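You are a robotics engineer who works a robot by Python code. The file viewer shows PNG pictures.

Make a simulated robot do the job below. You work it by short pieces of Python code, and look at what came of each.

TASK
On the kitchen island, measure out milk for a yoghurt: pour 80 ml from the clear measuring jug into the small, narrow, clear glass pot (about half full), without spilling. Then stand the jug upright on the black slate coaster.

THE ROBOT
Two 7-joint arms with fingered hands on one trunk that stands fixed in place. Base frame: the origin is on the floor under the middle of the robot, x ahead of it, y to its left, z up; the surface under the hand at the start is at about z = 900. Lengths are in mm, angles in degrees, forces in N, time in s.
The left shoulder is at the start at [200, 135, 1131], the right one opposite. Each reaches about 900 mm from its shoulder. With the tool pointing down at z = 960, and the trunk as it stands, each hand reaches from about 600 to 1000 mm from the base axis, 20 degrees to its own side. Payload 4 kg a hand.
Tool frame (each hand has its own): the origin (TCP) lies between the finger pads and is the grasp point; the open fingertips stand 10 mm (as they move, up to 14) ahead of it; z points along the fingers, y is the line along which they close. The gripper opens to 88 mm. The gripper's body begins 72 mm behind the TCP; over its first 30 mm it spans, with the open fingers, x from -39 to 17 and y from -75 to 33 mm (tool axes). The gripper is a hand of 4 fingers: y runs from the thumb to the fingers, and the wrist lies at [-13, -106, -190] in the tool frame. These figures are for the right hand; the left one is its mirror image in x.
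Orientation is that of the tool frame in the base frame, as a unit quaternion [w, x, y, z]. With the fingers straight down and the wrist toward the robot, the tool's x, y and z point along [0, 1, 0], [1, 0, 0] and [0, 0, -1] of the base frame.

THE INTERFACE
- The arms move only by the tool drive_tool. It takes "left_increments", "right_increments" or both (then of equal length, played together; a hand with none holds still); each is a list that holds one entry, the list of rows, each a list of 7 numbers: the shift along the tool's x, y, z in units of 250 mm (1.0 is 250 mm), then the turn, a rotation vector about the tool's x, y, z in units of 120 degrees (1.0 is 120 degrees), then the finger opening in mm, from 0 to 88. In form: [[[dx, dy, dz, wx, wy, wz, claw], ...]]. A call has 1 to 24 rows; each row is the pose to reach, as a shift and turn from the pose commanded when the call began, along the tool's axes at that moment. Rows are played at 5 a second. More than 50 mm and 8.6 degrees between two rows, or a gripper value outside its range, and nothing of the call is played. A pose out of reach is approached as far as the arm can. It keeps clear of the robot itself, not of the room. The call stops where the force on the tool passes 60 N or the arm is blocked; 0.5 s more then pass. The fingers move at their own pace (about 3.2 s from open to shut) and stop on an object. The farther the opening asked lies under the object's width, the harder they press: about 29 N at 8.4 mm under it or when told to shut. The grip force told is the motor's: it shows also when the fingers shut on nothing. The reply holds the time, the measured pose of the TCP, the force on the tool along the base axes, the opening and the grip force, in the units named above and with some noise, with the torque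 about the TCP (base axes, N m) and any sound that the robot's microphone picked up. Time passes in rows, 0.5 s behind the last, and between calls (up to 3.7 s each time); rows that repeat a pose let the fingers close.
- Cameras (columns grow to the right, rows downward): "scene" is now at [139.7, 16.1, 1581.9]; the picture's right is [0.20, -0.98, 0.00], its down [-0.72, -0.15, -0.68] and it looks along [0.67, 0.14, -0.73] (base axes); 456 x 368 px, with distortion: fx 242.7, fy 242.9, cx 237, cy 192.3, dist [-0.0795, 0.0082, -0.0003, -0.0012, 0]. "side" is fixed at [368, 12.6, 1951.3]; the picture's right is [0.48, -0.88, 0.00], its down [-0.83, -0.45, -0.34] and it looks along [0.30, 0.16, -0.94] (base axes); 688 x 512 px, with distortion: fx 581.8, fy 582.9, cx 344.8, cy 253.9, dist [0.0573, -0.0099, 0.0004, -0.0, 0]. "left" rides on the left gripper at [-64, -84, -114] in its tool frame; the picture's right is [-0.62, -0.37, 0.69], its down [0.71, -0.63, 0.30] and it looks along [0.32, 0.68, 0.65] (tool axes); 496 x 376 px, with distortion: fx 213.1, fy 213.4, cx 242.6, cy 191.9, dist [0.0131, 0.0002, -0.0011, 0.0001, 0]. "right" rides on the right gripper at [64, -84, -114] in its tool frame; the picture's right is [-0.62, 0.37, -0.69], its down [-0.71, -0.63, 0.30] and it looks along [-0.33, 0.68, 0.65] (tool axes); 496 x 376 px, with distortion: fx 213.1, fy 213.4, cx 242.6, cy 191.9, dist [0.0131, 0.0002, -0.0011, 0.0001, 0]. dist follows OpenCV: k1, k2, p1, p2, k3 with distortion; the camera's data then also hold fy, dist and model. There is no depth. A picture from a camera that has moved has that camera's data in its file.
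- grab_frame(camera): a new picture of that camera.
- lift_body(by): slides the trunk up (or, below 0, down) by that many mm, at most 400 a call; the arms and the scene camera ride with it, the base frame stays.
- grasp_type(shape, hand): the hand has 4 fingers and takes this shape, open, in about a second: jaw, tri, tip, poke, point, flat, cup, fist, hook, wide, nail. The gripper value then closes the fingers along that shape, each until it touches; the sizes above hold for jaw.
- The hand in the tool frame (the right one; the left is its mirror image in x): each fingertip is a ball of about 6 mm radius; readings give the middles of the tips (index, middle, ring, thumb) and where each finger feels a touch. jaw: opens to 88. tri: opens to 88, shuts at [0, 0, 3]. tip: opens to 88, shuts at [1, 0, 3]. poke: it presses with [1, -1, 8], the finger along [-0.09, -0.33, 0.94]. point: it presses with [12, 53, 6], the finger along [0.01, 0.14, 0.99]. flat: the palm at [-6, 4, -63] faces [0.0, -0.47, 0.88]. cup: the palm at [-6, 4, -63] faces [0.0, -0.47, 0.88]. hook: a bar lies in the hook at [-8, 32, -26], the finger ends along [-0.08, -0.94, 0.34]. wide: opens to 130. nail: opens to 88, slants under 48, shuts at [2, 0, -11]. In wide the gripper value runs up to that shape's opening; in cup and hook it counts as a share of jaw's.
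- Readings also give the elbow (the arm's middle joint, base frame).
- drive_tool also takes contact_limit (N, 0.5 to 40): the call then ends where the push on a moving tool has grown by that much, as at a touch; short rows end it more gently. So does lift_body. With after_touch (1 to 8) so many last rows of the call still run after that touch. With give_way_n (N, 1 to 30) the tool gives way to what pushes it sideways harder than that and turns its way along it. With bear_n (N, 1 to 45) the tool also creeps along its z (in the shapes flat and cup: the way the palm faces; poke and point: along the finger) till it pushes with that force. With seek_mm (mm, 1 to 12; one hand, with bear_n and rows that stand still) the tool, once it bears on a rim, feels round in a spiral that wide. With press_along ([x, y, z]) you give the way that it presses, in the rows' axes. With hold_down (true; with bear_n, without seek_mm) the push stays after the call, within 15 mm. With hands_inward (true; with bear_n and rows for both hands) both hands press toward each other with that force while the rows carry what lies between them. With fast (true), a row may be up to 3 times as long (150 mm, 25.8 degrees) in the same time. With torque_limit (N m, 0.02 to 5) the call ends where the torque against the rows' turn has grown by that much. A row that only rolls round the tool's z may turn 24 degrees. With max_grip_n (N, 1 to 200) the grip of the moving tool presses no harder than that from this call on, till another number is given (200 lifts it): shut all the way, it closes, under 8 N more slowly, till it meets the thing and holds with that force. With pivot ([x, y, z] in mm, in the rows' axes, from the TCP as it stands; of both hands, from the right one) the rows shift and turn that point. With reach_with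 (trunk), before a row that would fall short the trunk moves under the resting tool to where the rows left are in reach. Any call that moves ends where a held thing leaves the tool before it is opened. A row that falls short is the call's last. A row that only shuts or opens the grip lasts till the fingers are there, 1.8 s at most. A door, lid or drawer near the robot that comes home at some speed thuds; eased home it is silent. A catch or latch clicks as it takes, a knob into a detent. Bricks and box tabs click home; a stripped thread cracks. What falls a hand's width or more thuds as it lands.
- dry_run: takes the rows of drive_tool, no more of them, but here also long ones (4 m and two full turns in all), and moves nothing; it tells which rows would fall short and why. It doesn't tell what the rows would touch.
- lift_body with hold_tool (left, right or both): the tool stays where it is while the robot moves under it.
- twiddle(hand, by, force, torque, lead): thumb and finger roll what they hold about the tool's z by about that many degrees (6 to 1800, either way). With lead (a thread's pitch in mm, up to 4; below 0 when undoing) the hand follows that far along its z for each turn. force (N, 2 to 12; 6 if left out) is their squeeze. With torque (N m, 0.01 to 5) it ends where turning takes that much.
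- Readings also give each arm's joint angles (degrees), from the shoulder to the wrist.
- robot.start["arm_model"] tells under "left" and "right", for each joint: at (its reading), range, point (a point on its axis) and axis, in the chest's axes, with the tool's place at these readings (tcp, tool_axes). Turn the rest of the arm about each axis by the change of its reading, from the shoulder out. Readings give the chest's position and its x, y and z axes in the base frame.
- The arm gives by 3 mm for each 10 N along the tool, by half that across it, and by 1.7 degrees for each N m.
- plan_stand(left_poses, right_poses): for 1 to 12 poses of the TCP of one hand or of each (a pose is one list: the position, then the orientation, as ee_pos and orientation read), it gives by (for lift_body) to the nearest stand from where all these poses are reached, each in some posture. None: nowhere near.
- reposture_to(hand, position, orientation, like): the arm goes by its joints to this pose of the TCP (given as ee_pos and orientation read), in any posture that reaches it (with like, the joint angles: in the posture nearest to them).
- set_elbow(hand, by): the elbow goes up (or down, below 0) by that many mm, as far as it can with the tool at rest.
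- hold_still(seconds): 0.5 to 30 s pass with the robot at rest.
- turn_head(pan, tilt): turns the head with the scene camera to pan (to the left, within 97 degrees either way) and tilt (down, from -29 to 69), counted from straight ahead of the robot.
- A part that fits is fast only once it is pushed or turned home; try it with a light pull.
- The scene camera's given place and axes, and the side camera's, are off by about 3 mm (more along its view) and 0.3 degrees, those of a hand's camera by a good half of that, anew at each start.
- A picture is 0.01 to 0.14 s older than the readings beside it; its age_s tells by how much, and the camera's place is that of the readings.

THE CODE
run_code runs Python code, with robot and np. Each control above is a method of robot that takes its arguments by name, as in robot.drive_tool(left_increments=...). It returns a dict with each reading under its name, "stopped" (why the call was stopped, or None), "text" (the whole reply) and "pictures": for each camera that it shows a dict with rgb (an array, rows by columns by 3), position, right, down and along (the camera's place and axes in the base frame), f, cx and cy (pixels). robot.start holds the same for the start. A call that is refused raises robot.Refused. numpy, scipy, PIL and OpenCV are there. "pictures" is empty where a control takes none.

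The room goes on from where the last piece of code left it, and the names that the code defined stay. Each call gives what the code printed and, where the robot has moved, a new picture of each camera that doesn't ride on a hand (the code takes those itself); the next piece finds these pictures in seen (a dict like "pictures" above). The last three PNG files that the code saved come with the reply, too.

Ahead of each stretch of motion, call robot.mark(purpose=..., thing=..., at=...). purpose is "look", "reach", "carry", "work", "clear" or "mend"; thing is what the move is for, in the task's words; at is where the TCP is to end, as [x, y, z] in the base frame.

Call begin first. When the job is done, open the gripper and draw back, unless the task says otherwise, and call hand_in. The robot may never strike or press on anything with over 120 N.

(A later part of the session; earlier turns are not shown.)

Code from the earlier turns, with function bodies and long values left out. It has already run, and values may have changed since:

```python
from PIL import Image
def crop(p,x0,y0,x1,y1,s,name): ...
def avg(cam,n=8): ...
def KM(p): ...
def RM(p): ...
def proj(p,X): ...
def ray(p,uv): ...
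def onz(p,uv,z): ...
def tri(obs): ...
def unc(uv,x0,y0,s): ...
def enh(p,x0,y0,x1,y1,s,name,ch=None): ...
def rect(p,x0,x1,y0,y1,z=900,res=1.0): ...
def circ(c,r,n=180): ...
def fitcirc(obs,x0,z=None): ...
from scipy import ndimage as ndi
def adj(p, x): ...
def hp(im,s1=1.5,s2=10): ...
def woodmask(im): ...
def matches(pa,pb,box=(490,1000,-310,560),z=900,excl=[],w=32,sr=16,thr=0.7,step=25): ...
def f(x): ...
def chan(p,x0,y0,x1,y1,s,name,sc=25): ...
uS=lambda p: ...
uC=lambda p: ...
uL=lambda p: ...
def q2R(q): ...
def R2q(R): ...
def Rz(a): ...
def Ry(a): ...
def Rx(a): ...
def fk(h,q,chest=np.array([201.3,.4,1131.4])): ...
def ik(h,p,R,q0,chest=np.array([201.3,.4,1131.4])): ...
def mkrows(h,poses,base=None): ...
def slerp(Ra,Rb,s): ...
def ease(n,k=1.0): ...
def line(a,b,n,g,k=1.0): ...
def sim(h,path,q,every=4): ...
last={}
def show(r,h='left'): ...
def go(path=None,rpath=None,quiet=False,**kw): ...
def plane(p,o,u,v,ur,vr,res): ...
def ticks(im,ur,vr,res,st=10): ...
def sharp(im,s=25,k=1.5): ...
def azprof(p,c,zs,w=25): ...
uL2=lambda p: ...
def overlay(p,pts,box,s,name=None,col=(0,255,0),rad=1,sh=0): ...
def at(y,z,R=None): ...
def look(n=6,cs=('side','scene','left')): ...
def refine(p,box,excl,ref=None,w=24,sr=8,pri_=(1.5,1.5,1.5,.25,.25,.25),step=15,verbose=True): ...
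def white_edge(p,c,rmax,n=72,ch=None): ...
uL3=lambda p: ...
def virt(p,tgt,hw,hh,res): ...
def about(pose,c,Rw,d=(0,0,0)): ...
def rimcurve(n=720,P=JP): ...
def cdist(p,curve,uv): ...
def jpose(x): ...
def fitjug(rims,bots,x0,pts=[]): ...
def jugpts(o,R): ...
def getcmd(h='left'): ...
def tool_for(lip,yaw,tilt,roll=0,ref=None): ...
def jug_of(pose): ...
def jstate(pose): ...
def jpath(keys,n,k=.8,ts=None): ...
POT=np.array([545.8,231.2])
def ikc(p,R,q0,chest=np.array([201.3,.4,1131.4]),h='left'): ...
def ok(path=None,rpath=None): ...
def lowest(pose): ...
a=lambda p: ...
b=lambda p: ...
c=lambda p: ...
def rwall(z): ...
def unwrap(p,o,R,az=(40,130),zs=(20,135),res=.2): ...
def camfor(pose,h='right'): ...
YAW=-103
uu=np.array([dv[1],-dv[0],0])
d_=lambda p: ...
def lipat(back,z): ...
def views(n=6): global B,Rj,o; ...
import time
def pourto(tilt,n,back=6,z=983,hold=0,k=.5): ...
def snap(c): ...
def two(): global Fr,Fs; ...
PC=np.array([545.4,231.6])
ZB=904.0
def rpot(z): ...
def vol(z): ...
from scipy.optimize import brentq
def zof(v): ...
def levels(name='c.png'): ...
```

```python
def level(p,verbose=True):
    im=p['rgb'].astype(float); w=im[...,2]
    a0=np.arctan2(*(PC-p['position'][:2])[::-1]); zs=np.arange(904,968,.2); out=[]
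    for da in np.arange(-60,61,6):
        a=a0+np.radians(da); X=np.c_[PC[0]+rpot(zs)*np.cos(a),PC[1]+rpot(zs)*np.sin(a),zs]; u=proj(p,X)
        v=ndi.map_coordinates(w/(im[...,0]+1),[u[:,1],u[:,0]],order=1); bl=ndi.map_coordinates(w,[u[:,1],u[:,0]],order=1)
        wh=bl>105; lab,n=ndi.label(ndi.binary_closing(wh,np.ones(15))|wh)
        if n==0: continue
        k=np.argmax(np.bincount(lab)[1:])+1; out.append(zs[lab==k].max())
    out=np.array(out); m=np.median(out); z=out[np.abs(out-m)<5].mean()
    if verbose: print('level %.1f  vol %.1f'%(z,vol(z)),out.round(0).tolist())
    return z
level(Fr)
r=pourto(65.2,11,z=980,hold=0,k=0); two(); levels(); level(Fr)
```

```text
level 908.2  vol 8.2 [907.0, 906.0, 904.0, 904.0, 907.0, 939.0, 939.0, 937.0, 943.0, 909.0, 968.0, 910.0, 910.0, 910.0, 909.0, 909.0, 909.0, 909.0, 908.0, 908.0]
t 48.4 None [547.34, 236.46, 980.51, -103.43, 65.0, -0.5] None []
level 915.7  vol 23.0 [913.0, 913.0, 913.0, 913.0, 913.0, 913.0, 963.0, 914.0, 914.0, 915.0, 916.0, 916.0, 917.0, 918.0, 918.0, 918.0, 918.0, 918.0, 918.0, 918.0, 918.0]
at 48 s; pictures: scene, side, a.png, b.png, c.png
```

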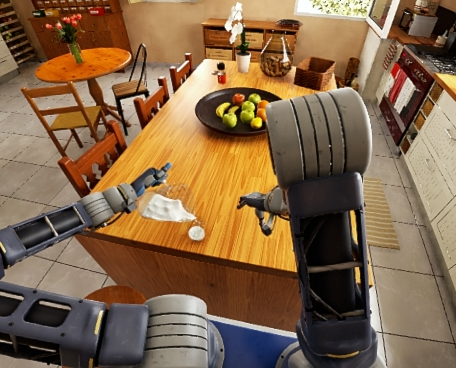

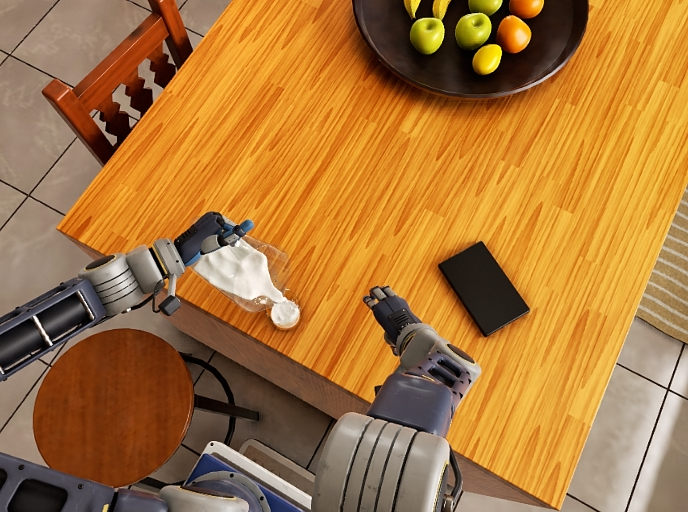

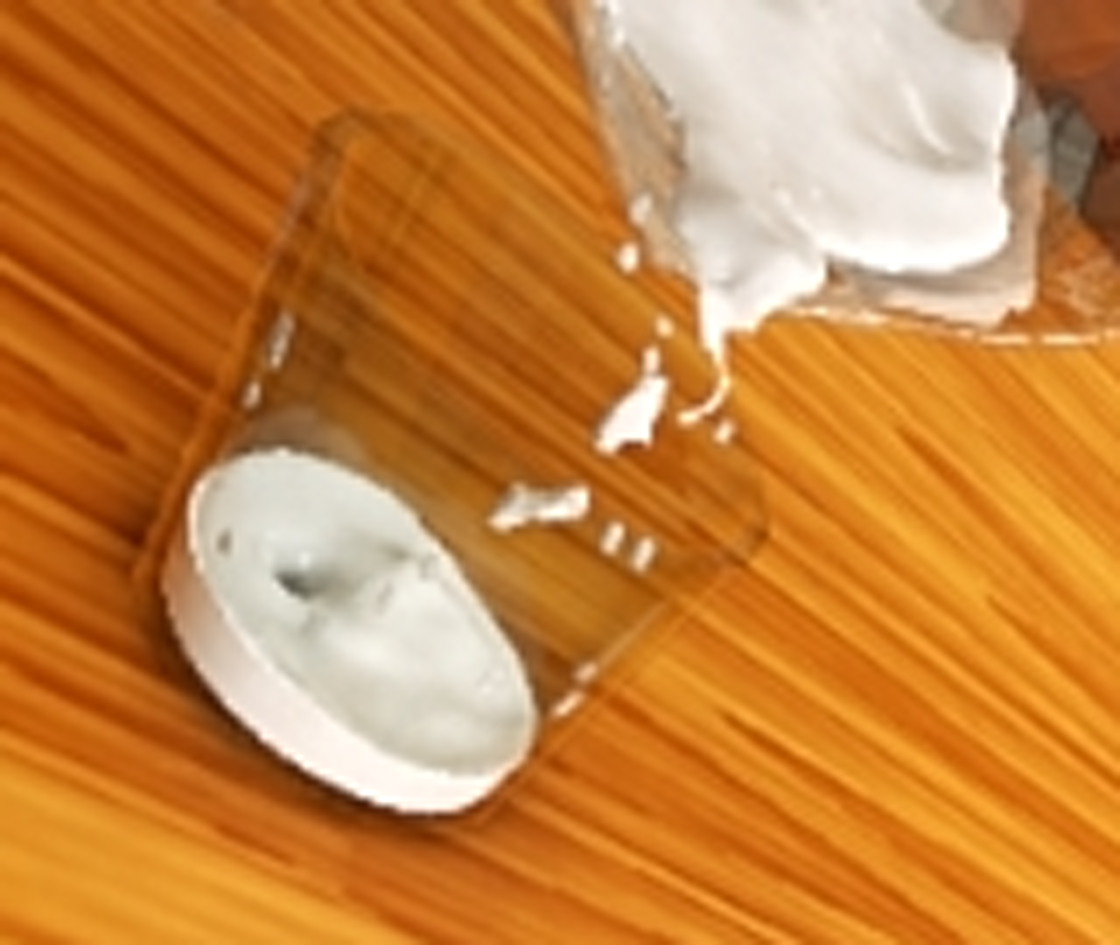

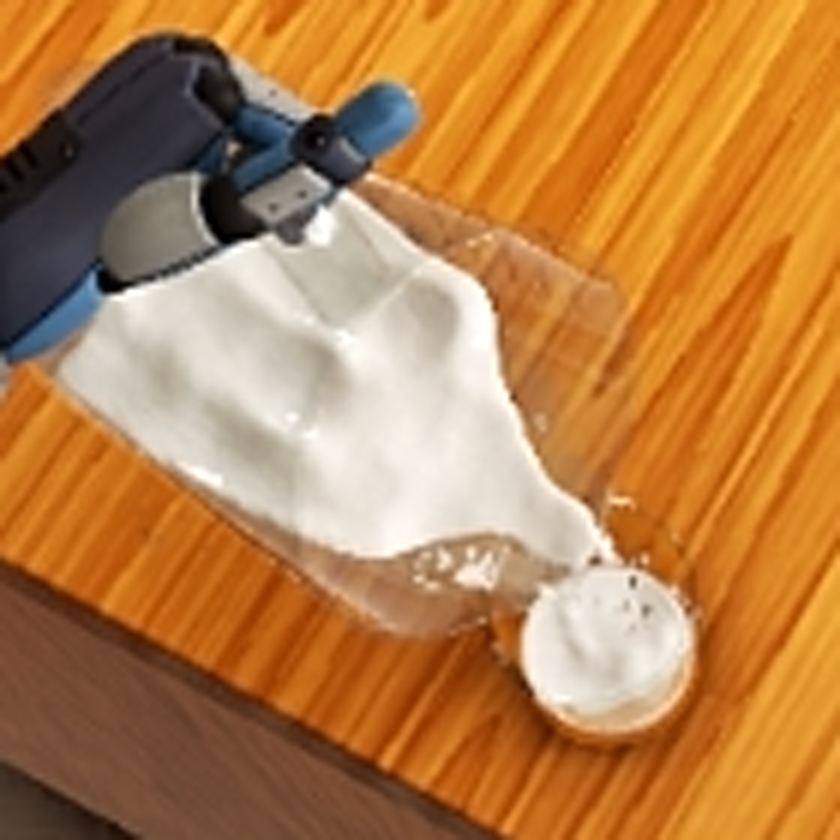

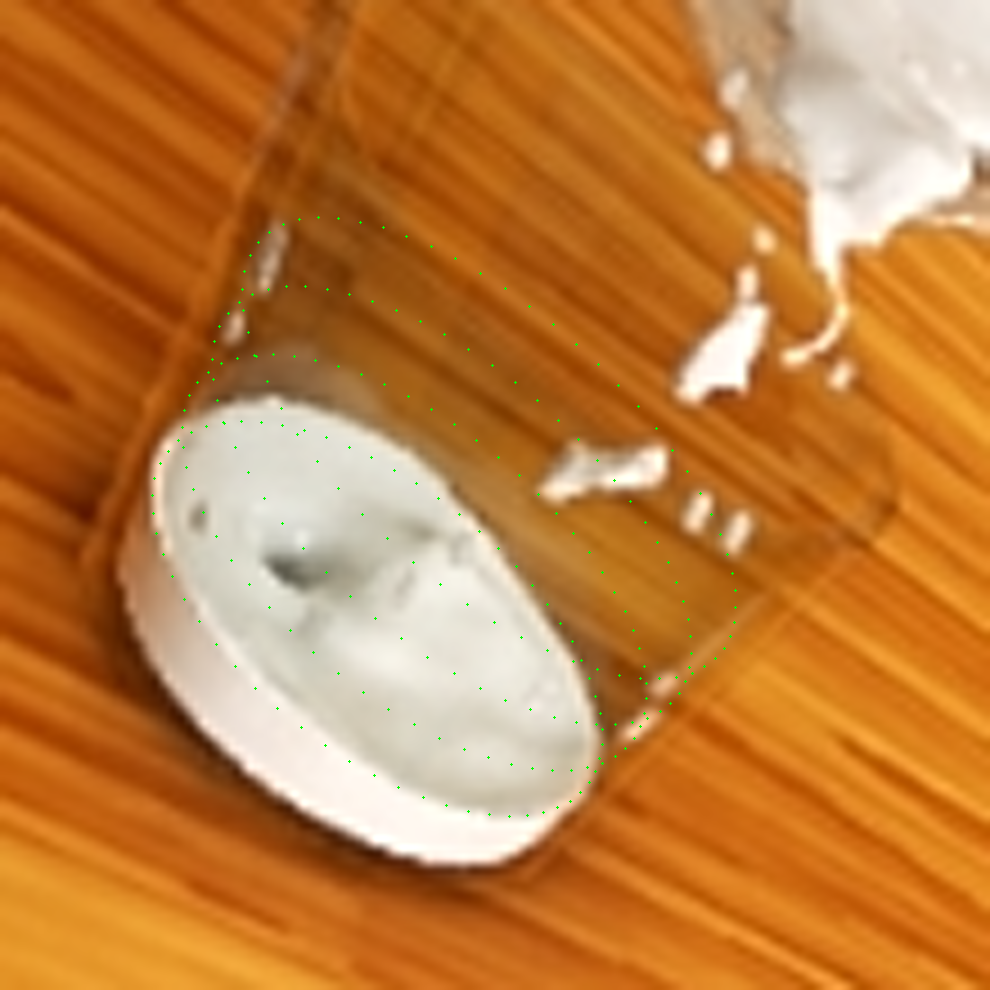

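```python
def lipat(back,z,side=-3.5):
    u=np.array([np.cos(np.radians(YAW)),np.sin(np.radians(YAW))]); v=np.array([-u[1],u[0]])
    return [*(POT-back*u+side*v),z]
LOG=[(last['r'],Fr,Fs)]
r=pourto(66.8,12,z=980,hold=0,k=0); two(); levels(); level(Fr); LOG.append((r,Fr,Fs))
```

```text
t 51.3 None [542.82, 238.79, 980.62, -103.39, 66.61, -0.38] None []
level 927.7  vol 48.0 [924.0, 924.0, 937.0, 933.0, 930.0, 929.0, 927.0, 926.0, 926.0, 938.0, 946.0, 968.0, 934.0, 930.0, 929.0, 929.0, 927.0, 927.0, 926.0, 928.0, 927.0]
at 51 s; pictures: scene, side, a.png, b.png, c.png
```

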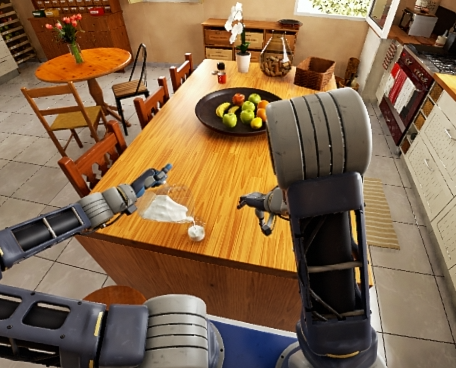

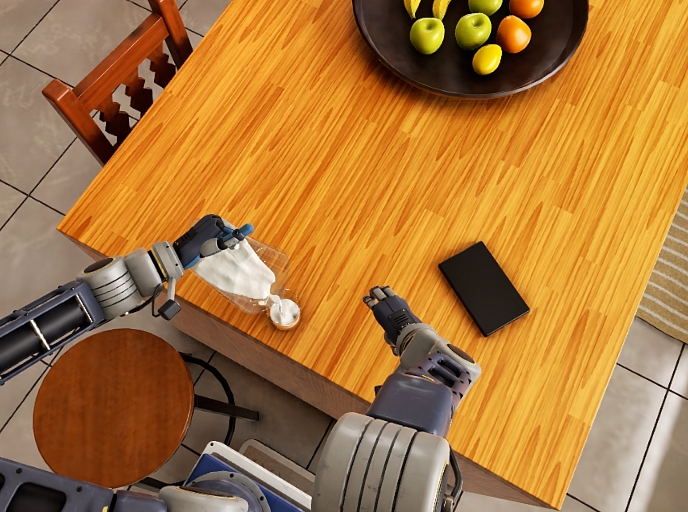

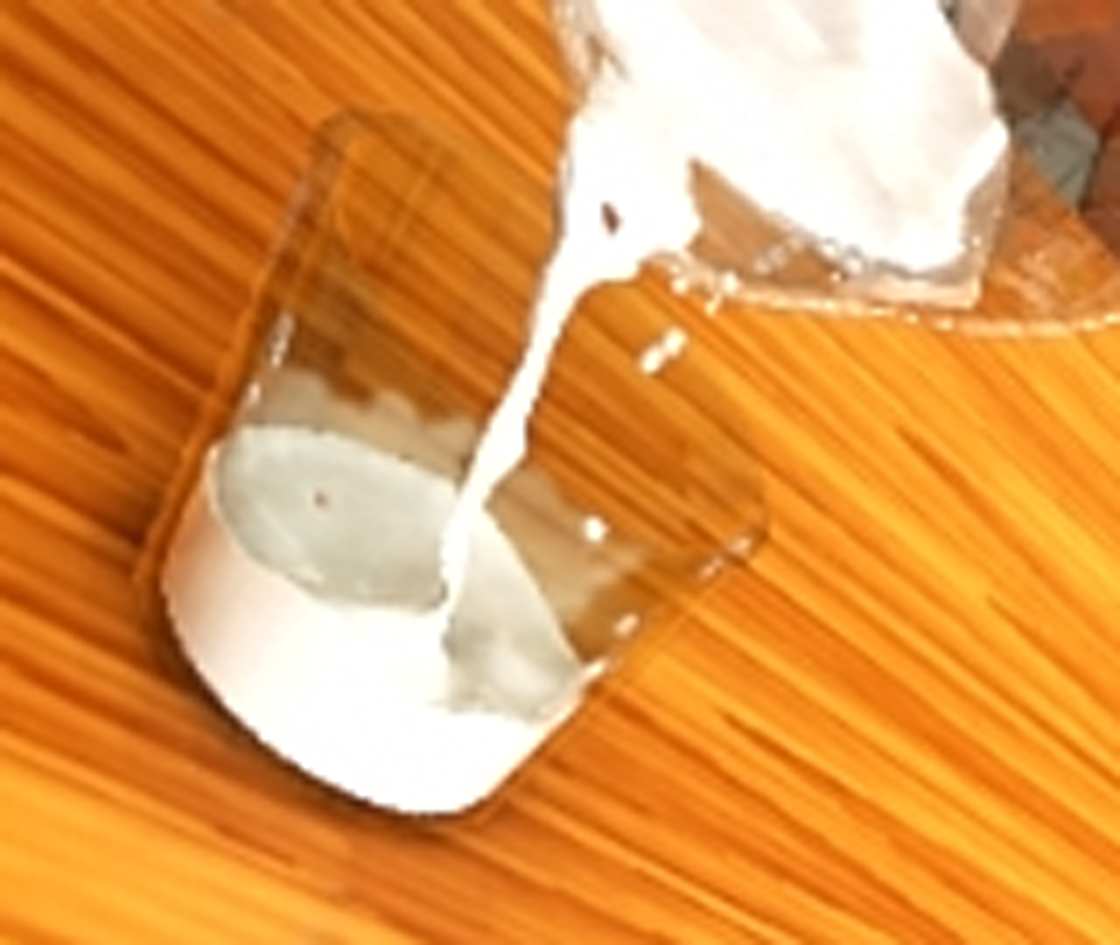

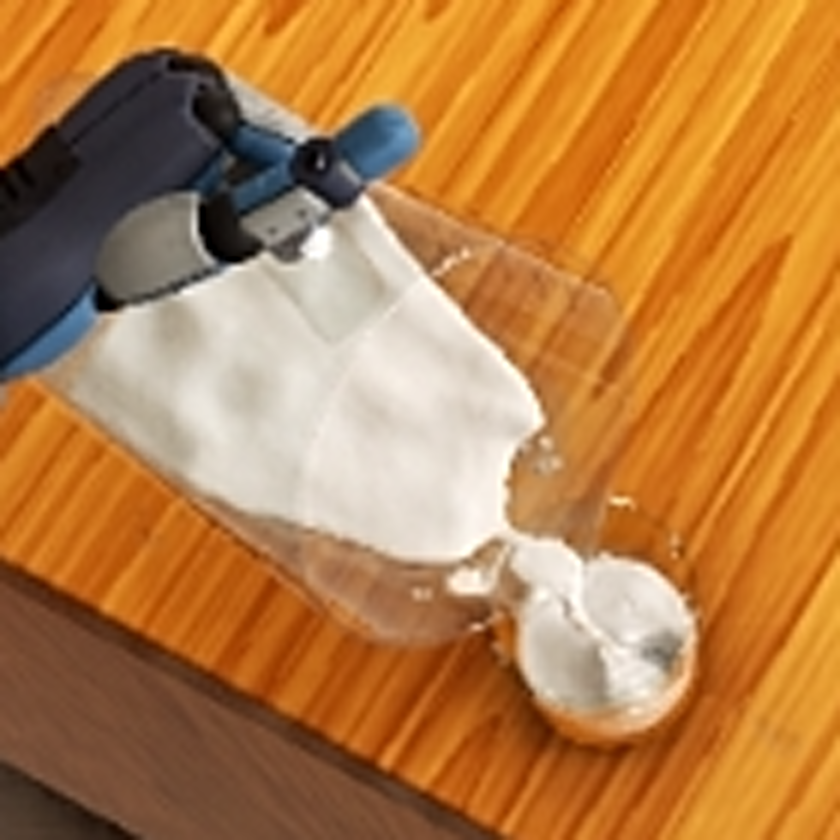

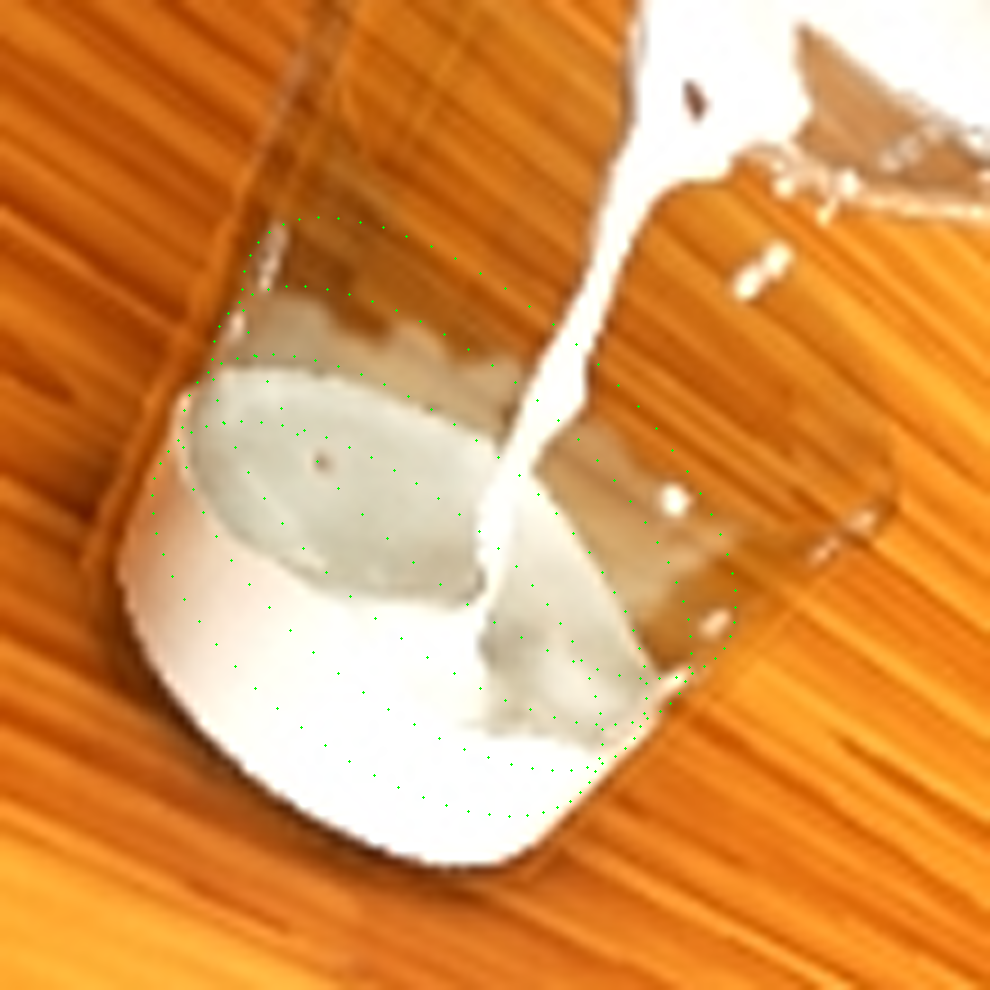

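```python
def level(p,verbose=True):
    im=p['rgb'].astype(float); w=im[...,2]/(im[...,0]+1)
    a0=np.arctan2(*(PC-p['position'][:2])[::-1]); zs=np.arange(904,968,.2); out=[]
    for da in np.arange(-66,67,6):
        a=a0+np.radians(da); X=np.c_[PC[0]+rpot(zs)*np.cos(a),PC[1]+rpot(zs)*np.sin(a),zs]; u=proj(p,X)
        wh=ndi.map_coordinates(w,[u[:,1],u[:,0]],order=1)>.72; lab,n=ndi.label(ndi.binary_closing(wh,np.ones(15))|wh)
        if n==0: continue
        k=np.argmax(np.bincount(lab)[1:])+1; out.append(zs[lab==k].max())
    out=np.array(out); m=np.median(out); z=out[np.abs(out-m)<5].mean()
    if verbose: print('level %.1f  vol %.1f'%(z,vol(z)),out.round(0).astype(int).tolist())
    return z
level(Fr)
r=pourto(67.3,9,back=7.5,z=979.5,hold=0,k=0); two(); levels(); level(Fr); LOG.append((r,Fr,Fs))
```

```text
level 923.1  vol 38.4 [922, 922, 922, 923, 923, 923, 923, 924, 924, 925, 926, 944, 968, 925, 924, 923, 923, 923, 923, 922, 922, 922, 922]
t 53.3 None [543.58, 240.02, 980.04, -103.33, 67.03, -0.48] None []
level 932.8  vol 59.1 [930, 931, 931, 931, 931, 932, 932, 932, 933, 933, 934, 934, 934, 941, 934, 935, 934, 934, 934, 934, 934, 934, 934]
at 53 s; pictures: scene, side, a.png, b.png, c.png
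```

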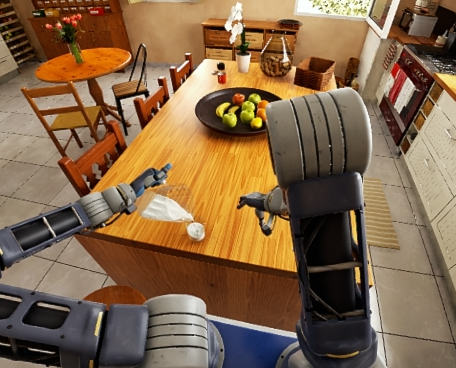

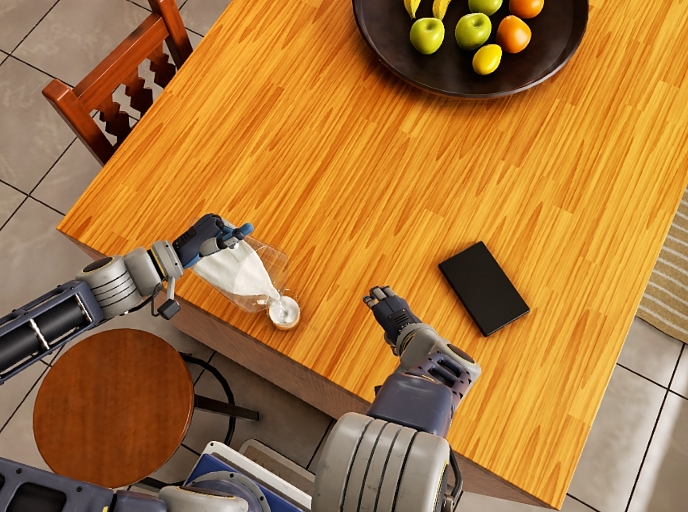

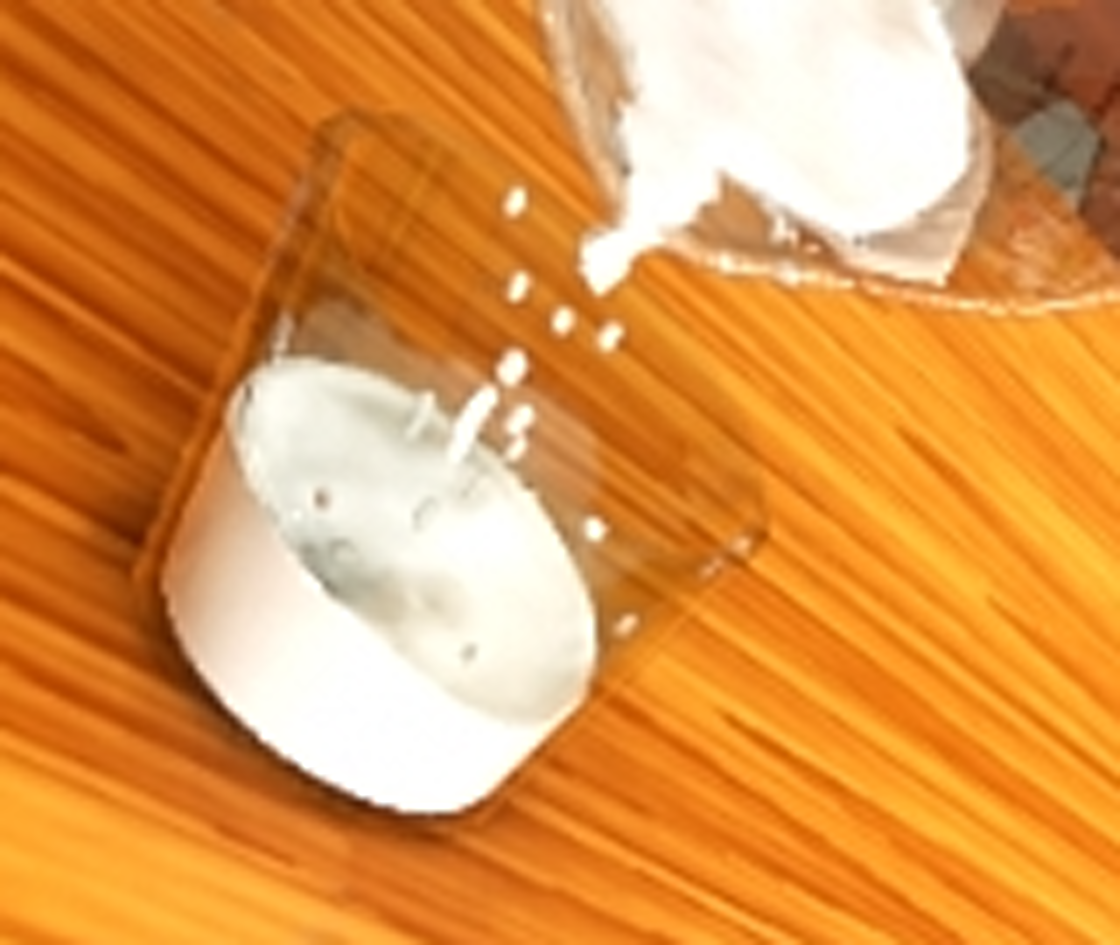

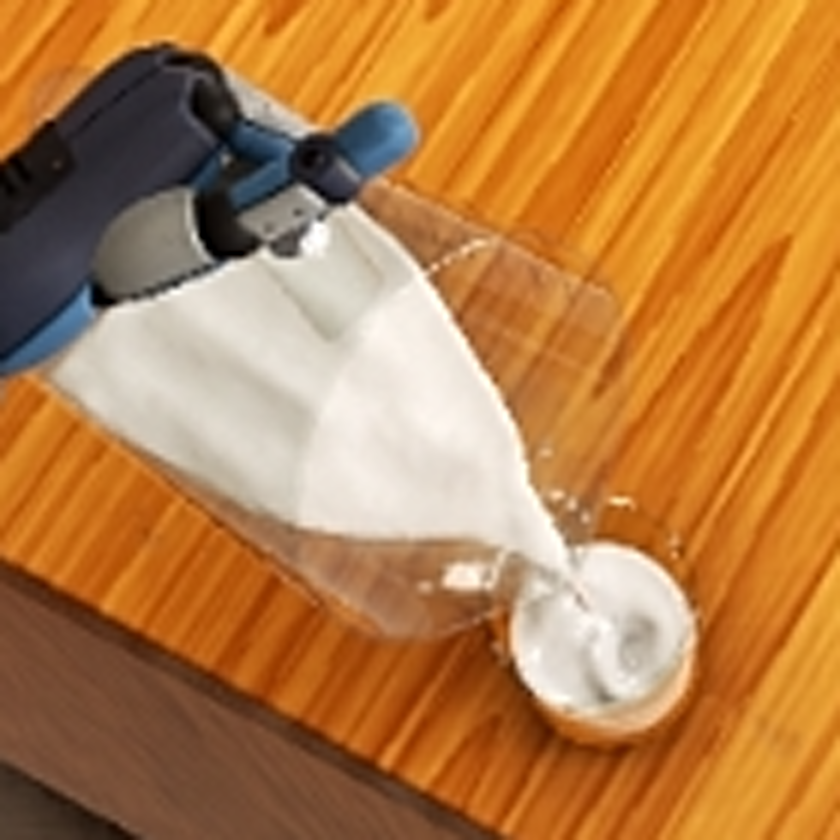

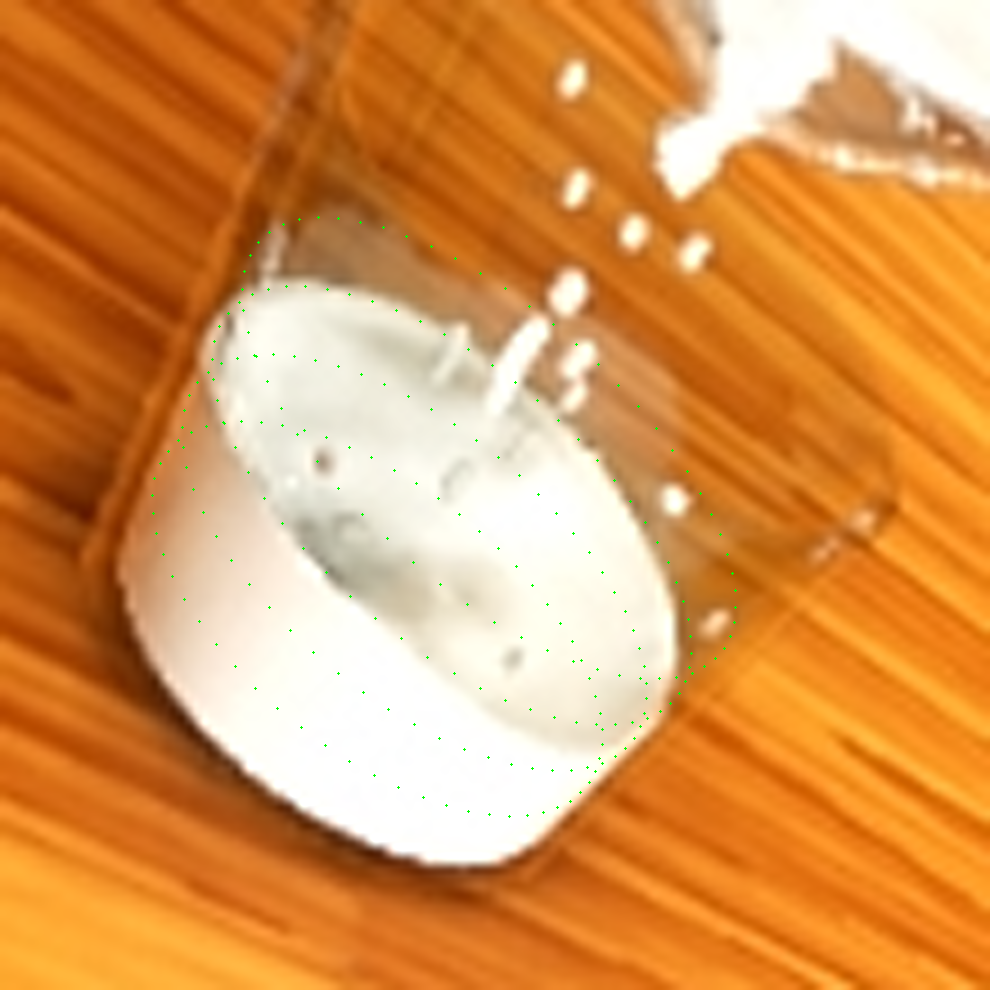

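```python
r=pourto(67.5,6,back=7.5,z=979.5,hold=0,k=0); two(); levels(); level(Fr); LOG.append((r,Fr,Fs))
ur,vr=(-40,40),(875,990)
Image.fromarray(np.hstack([ticks(plane(p,(*PC,0),uu,(0,0,1),ur,vr,1/9),ur,vr,1/9,5) for p in (LOG[-2][1],Fr)])).save('a.png')
```

```text
t 54.7 None [543.22, 238.98, 981.25, -103.76, 67.06, -0.72] None []
level 932.5  vol 58.4 [934, 934, 934, 934, 934, 933, 933, 933, 933, 933, 933, 933, 932, 932, 931, 931, 931, 931, 931, 931, 932, 932, 931]
at 55 s; pictures: scene, side, b.png, c.png, a.png
```

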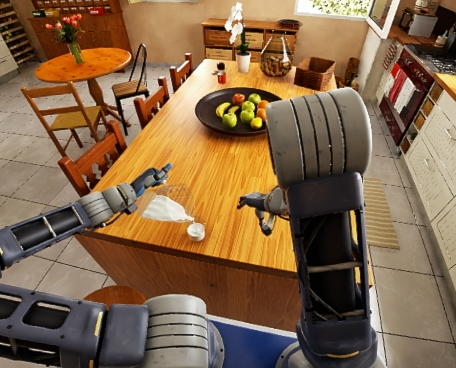

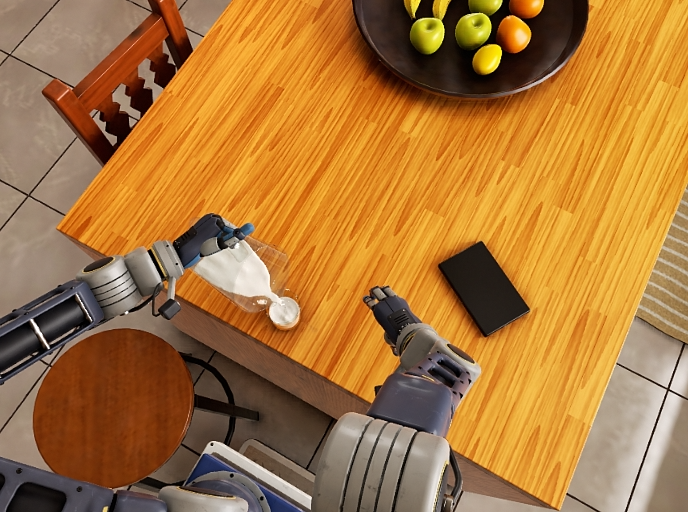

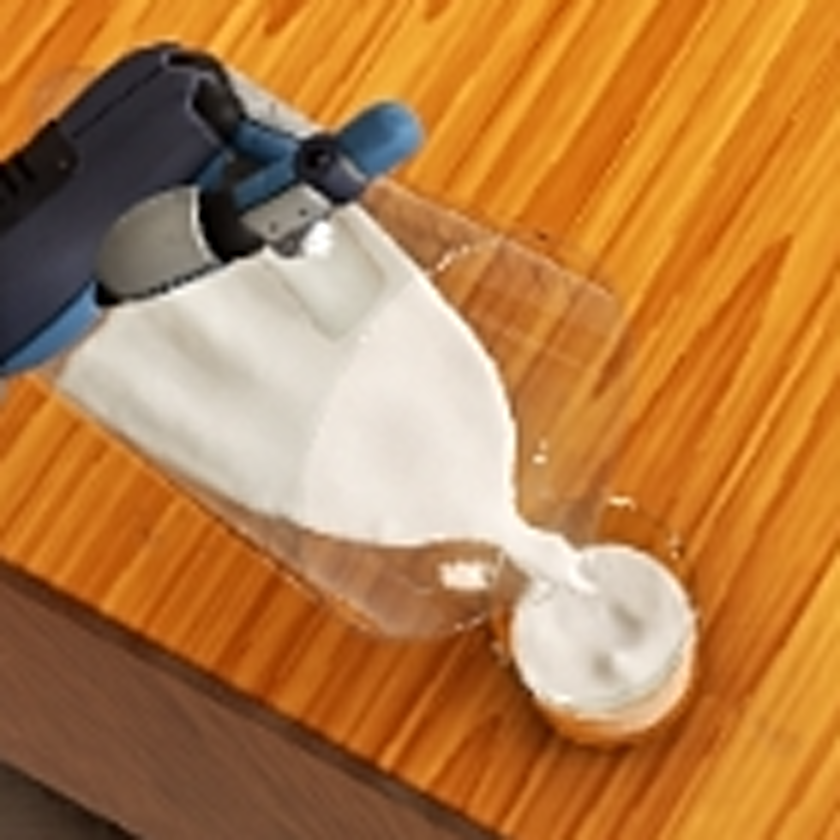

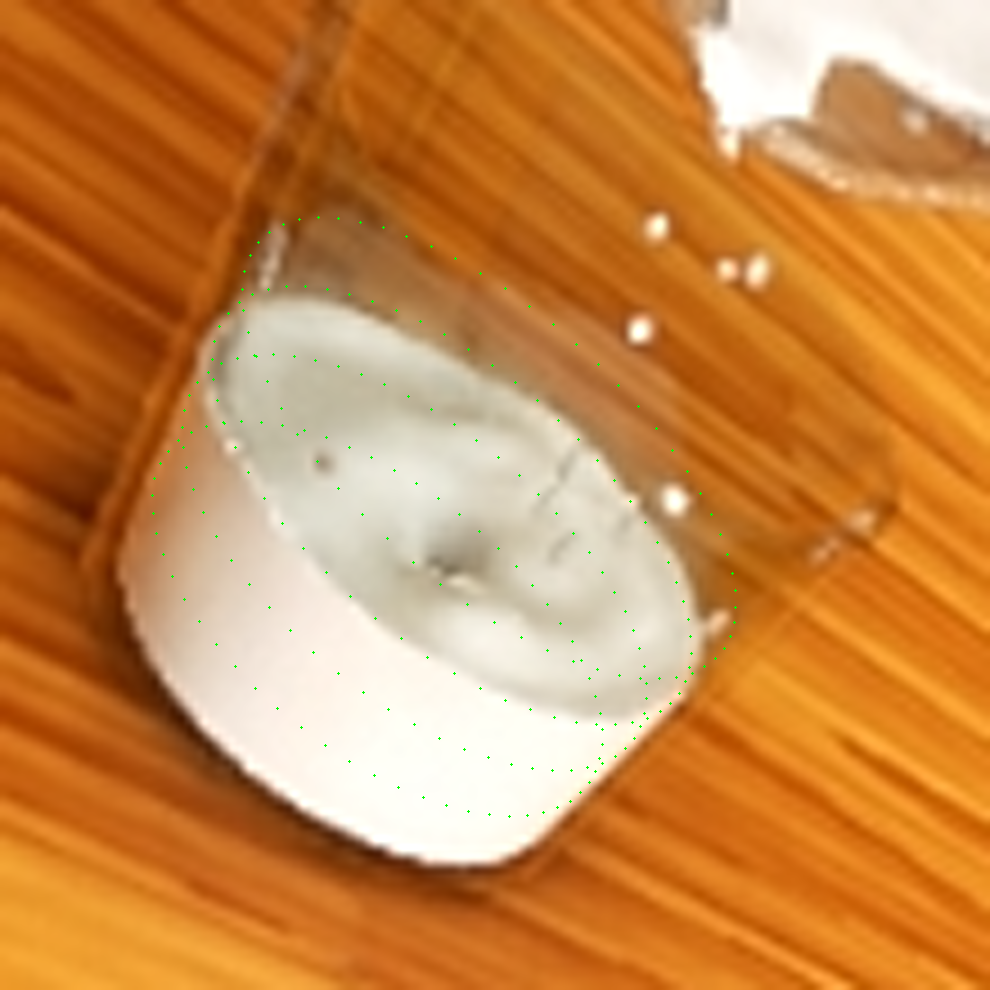

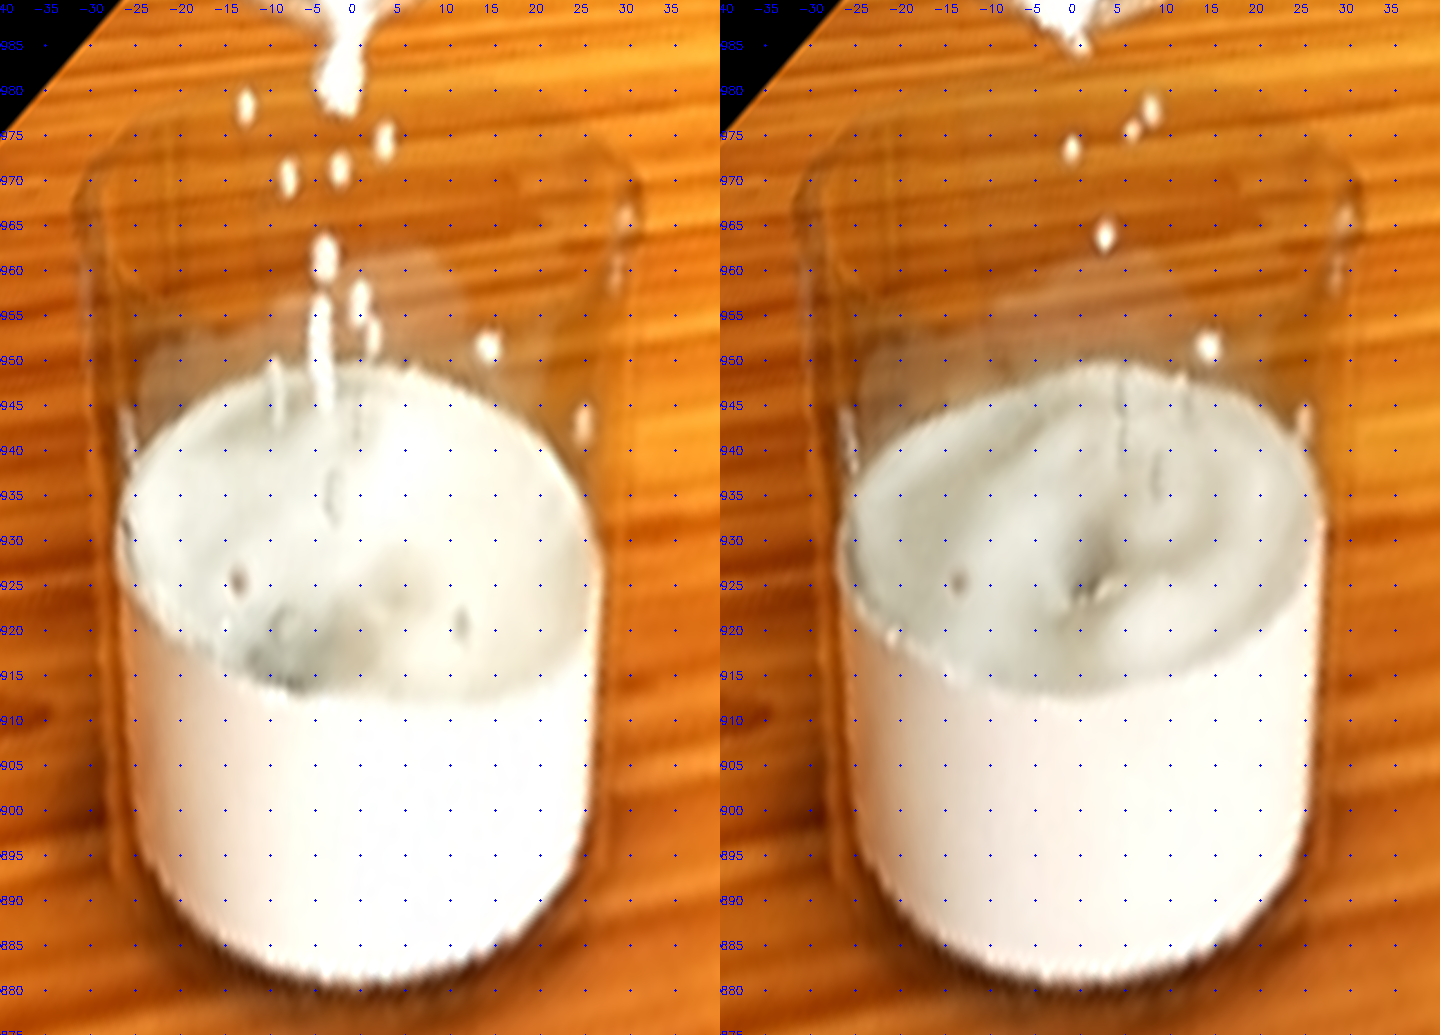

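```python
def upright(ps,name='a.png',s=7):
    ur,vr=(-40,40),(875,990)
    Image.fromarray(np.hstack([ticks(plane(p,(*PC,0),uu,(0,0,1),ur,vr,1/s),ur,vr,1/s,5 if s>=9 else 10) for p in ps])).save(name)
r=pourto(68.5,6,back=7.5,z=979.5,hold=3,k=0); two(); levels(); level(Fr); LOG.append((r,Fr,Fs))
F2=snap('right'); level(F2); upright([Fr,F2],s=9)
```

```text
t 56.7 None [541.52, 240.12, 979.94, -103.32, 68.31, -0.43] [-0.12, -0.06, -3.2] []
level 937.2  vol 68.9 [939, 938, 938, 938, 938, 940, 938, 937, 937, 937, 937, 937, 956, 937, 936, 936, 936, 937, 937, 937, 937, 937, 936]
level 939.1  vol 73.2 [938, 938, 937, 937, 937, 940, 938, 938, 938, 939, 939, 939, 939, 939, 940, 940, 940, 941, 941, 941, 940, 940, 941]
at 58 s; pictures: scene, side, b.png, c.png, a.png
```

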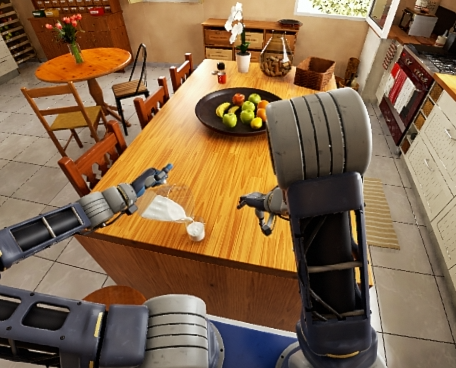

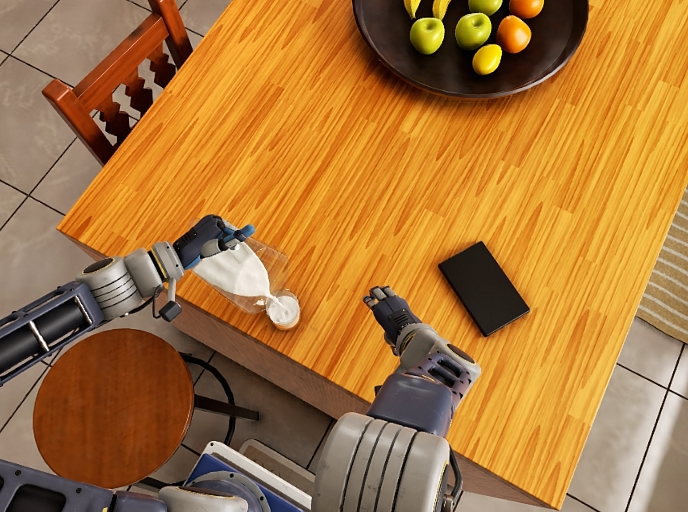

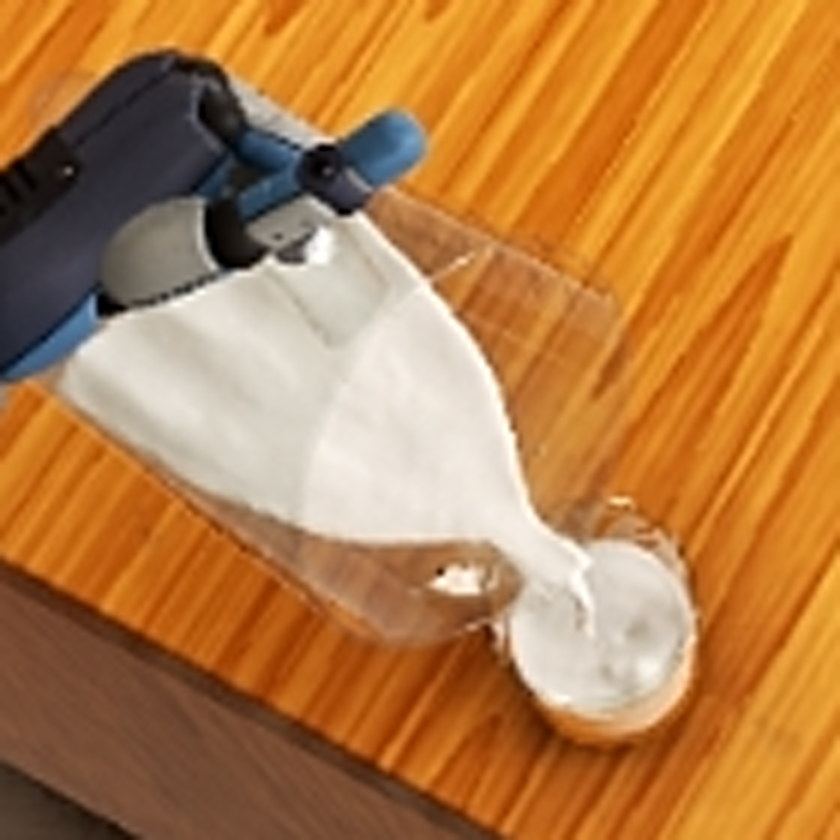

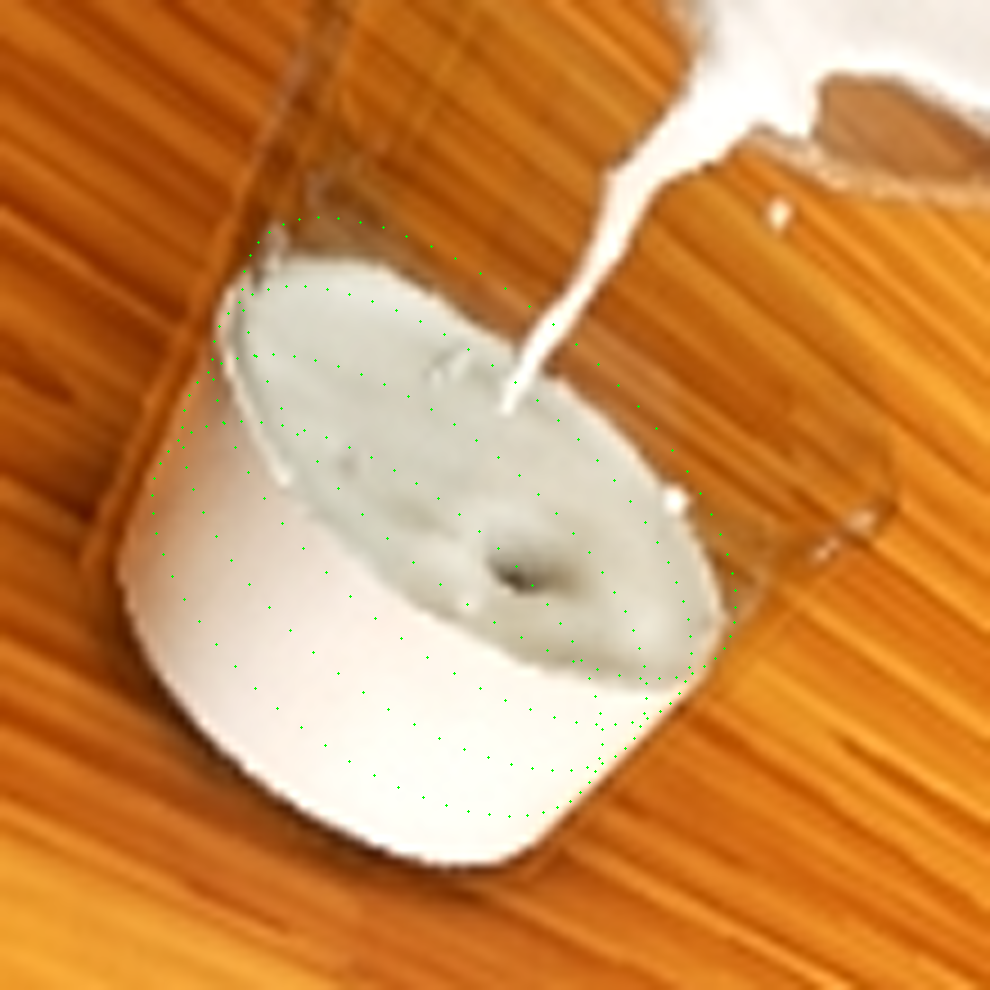

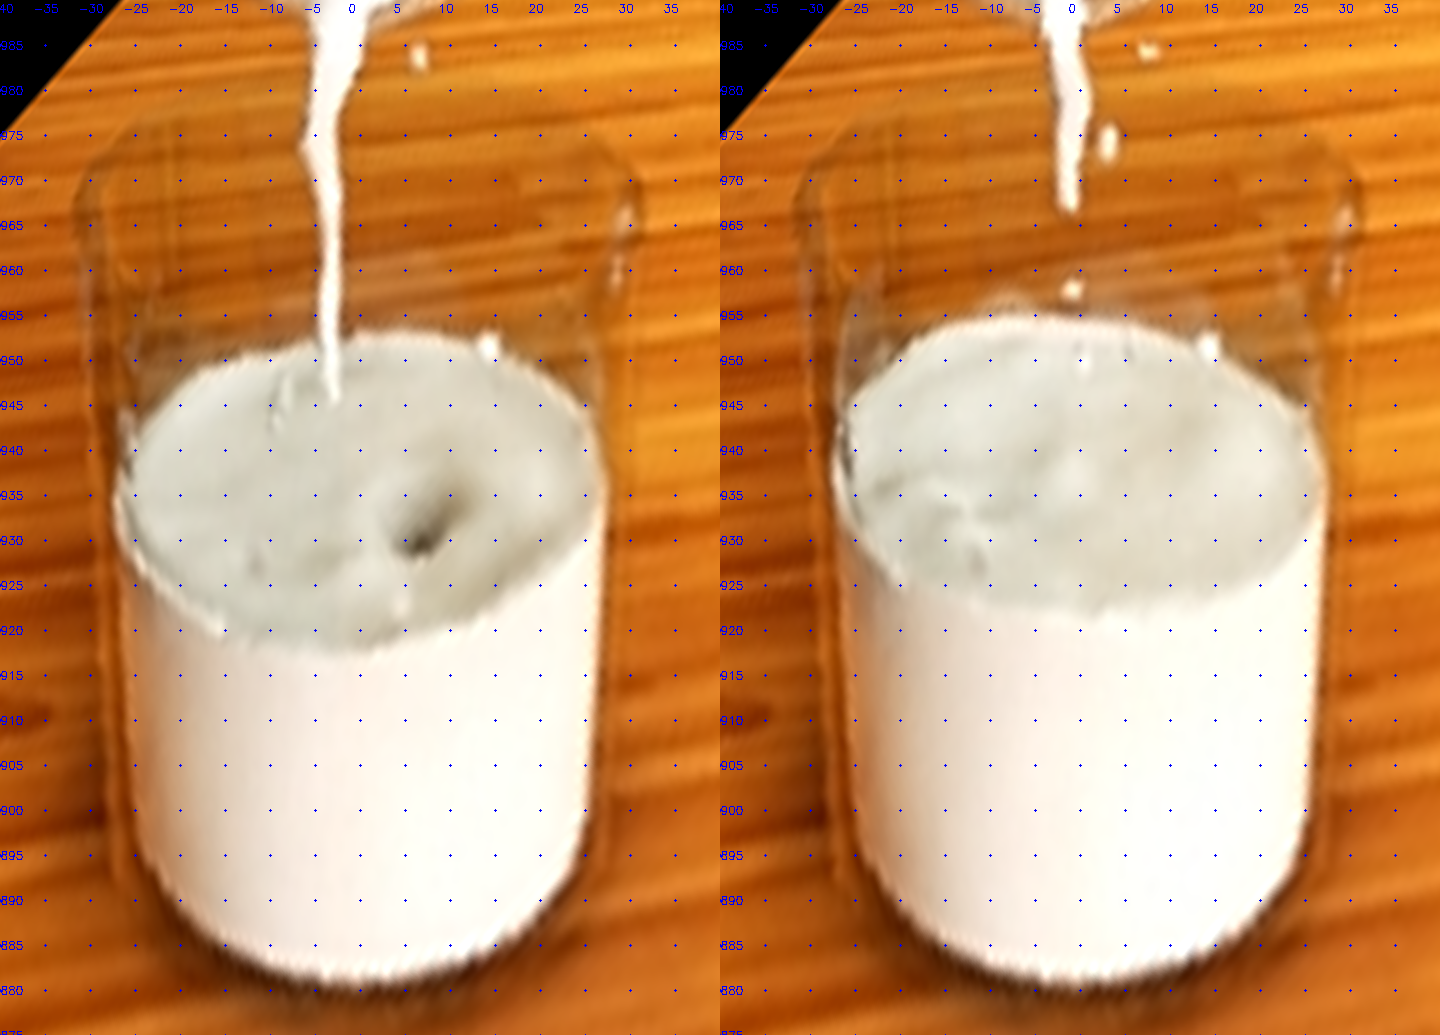

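```python
r=pourto(42,17,back=7.5,z=1018,hold=0,k=1); two(); levels(); level(Fr); LOG.append((r,Fr,Fs))
FF=[]
for i in range(5):
    FF.append(snap('right')); level(FF[-1]); time.sleep(.4)
upright([Fr,FF[-1]],s=9); two(); upright([LOG[-1][1],Fr],s=9)
```

```text
t 61.7 None [543.34, 240.41, 1018.89, -103.13, 42.09, 0.01] None []
level 940.8  vol 76.9 [937, 939, 940, 940, 941, 941, 941, 941, 940, 941, 941, 941, 941, 941, 941, 941, 941, 941, 941, 941, 942, 942, 942]
level 940.8  vol 76.9 [936, 939, 940, 940, 941, 941, 941, 941, 941, 941, 941, 941, 941, 941, 941, 941, 941, 942, 941, 941, 942, 942, 942]
level 941.0  vol 77.3 [923, 939, 940, 940, 941, 941, 941, 941, 941, 941, 941, 941, 941, 941, 941, 941, 941, 942, 941, 942, 942, 942, 942]
level 940.9  vol 77.2 [937, 939, 940, 940, 941, 941, 941, 941, 941, 941, 941, 941, 941, 941, 941, 942, 941, 942, 942, 942, 942, 942, 942]
level 940.8  vol 77.0 [937, 939, 940, 940, 941, 941, 941, 941, 940, 941, 941, 941, 941, 941, 941, 942, 941, 942, 941, 941, 942, 942, 942]
level 940.8  vol 77.0 [937, 939, 940, 940, 941, 941, 941, 941, 941, 941, 941, 941, 941, 941, 941, 942, 941, 941, 941, 941, 942, 942, 942]
at 66 s; pictures: scene, side, c.png, b.png, a.png
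```

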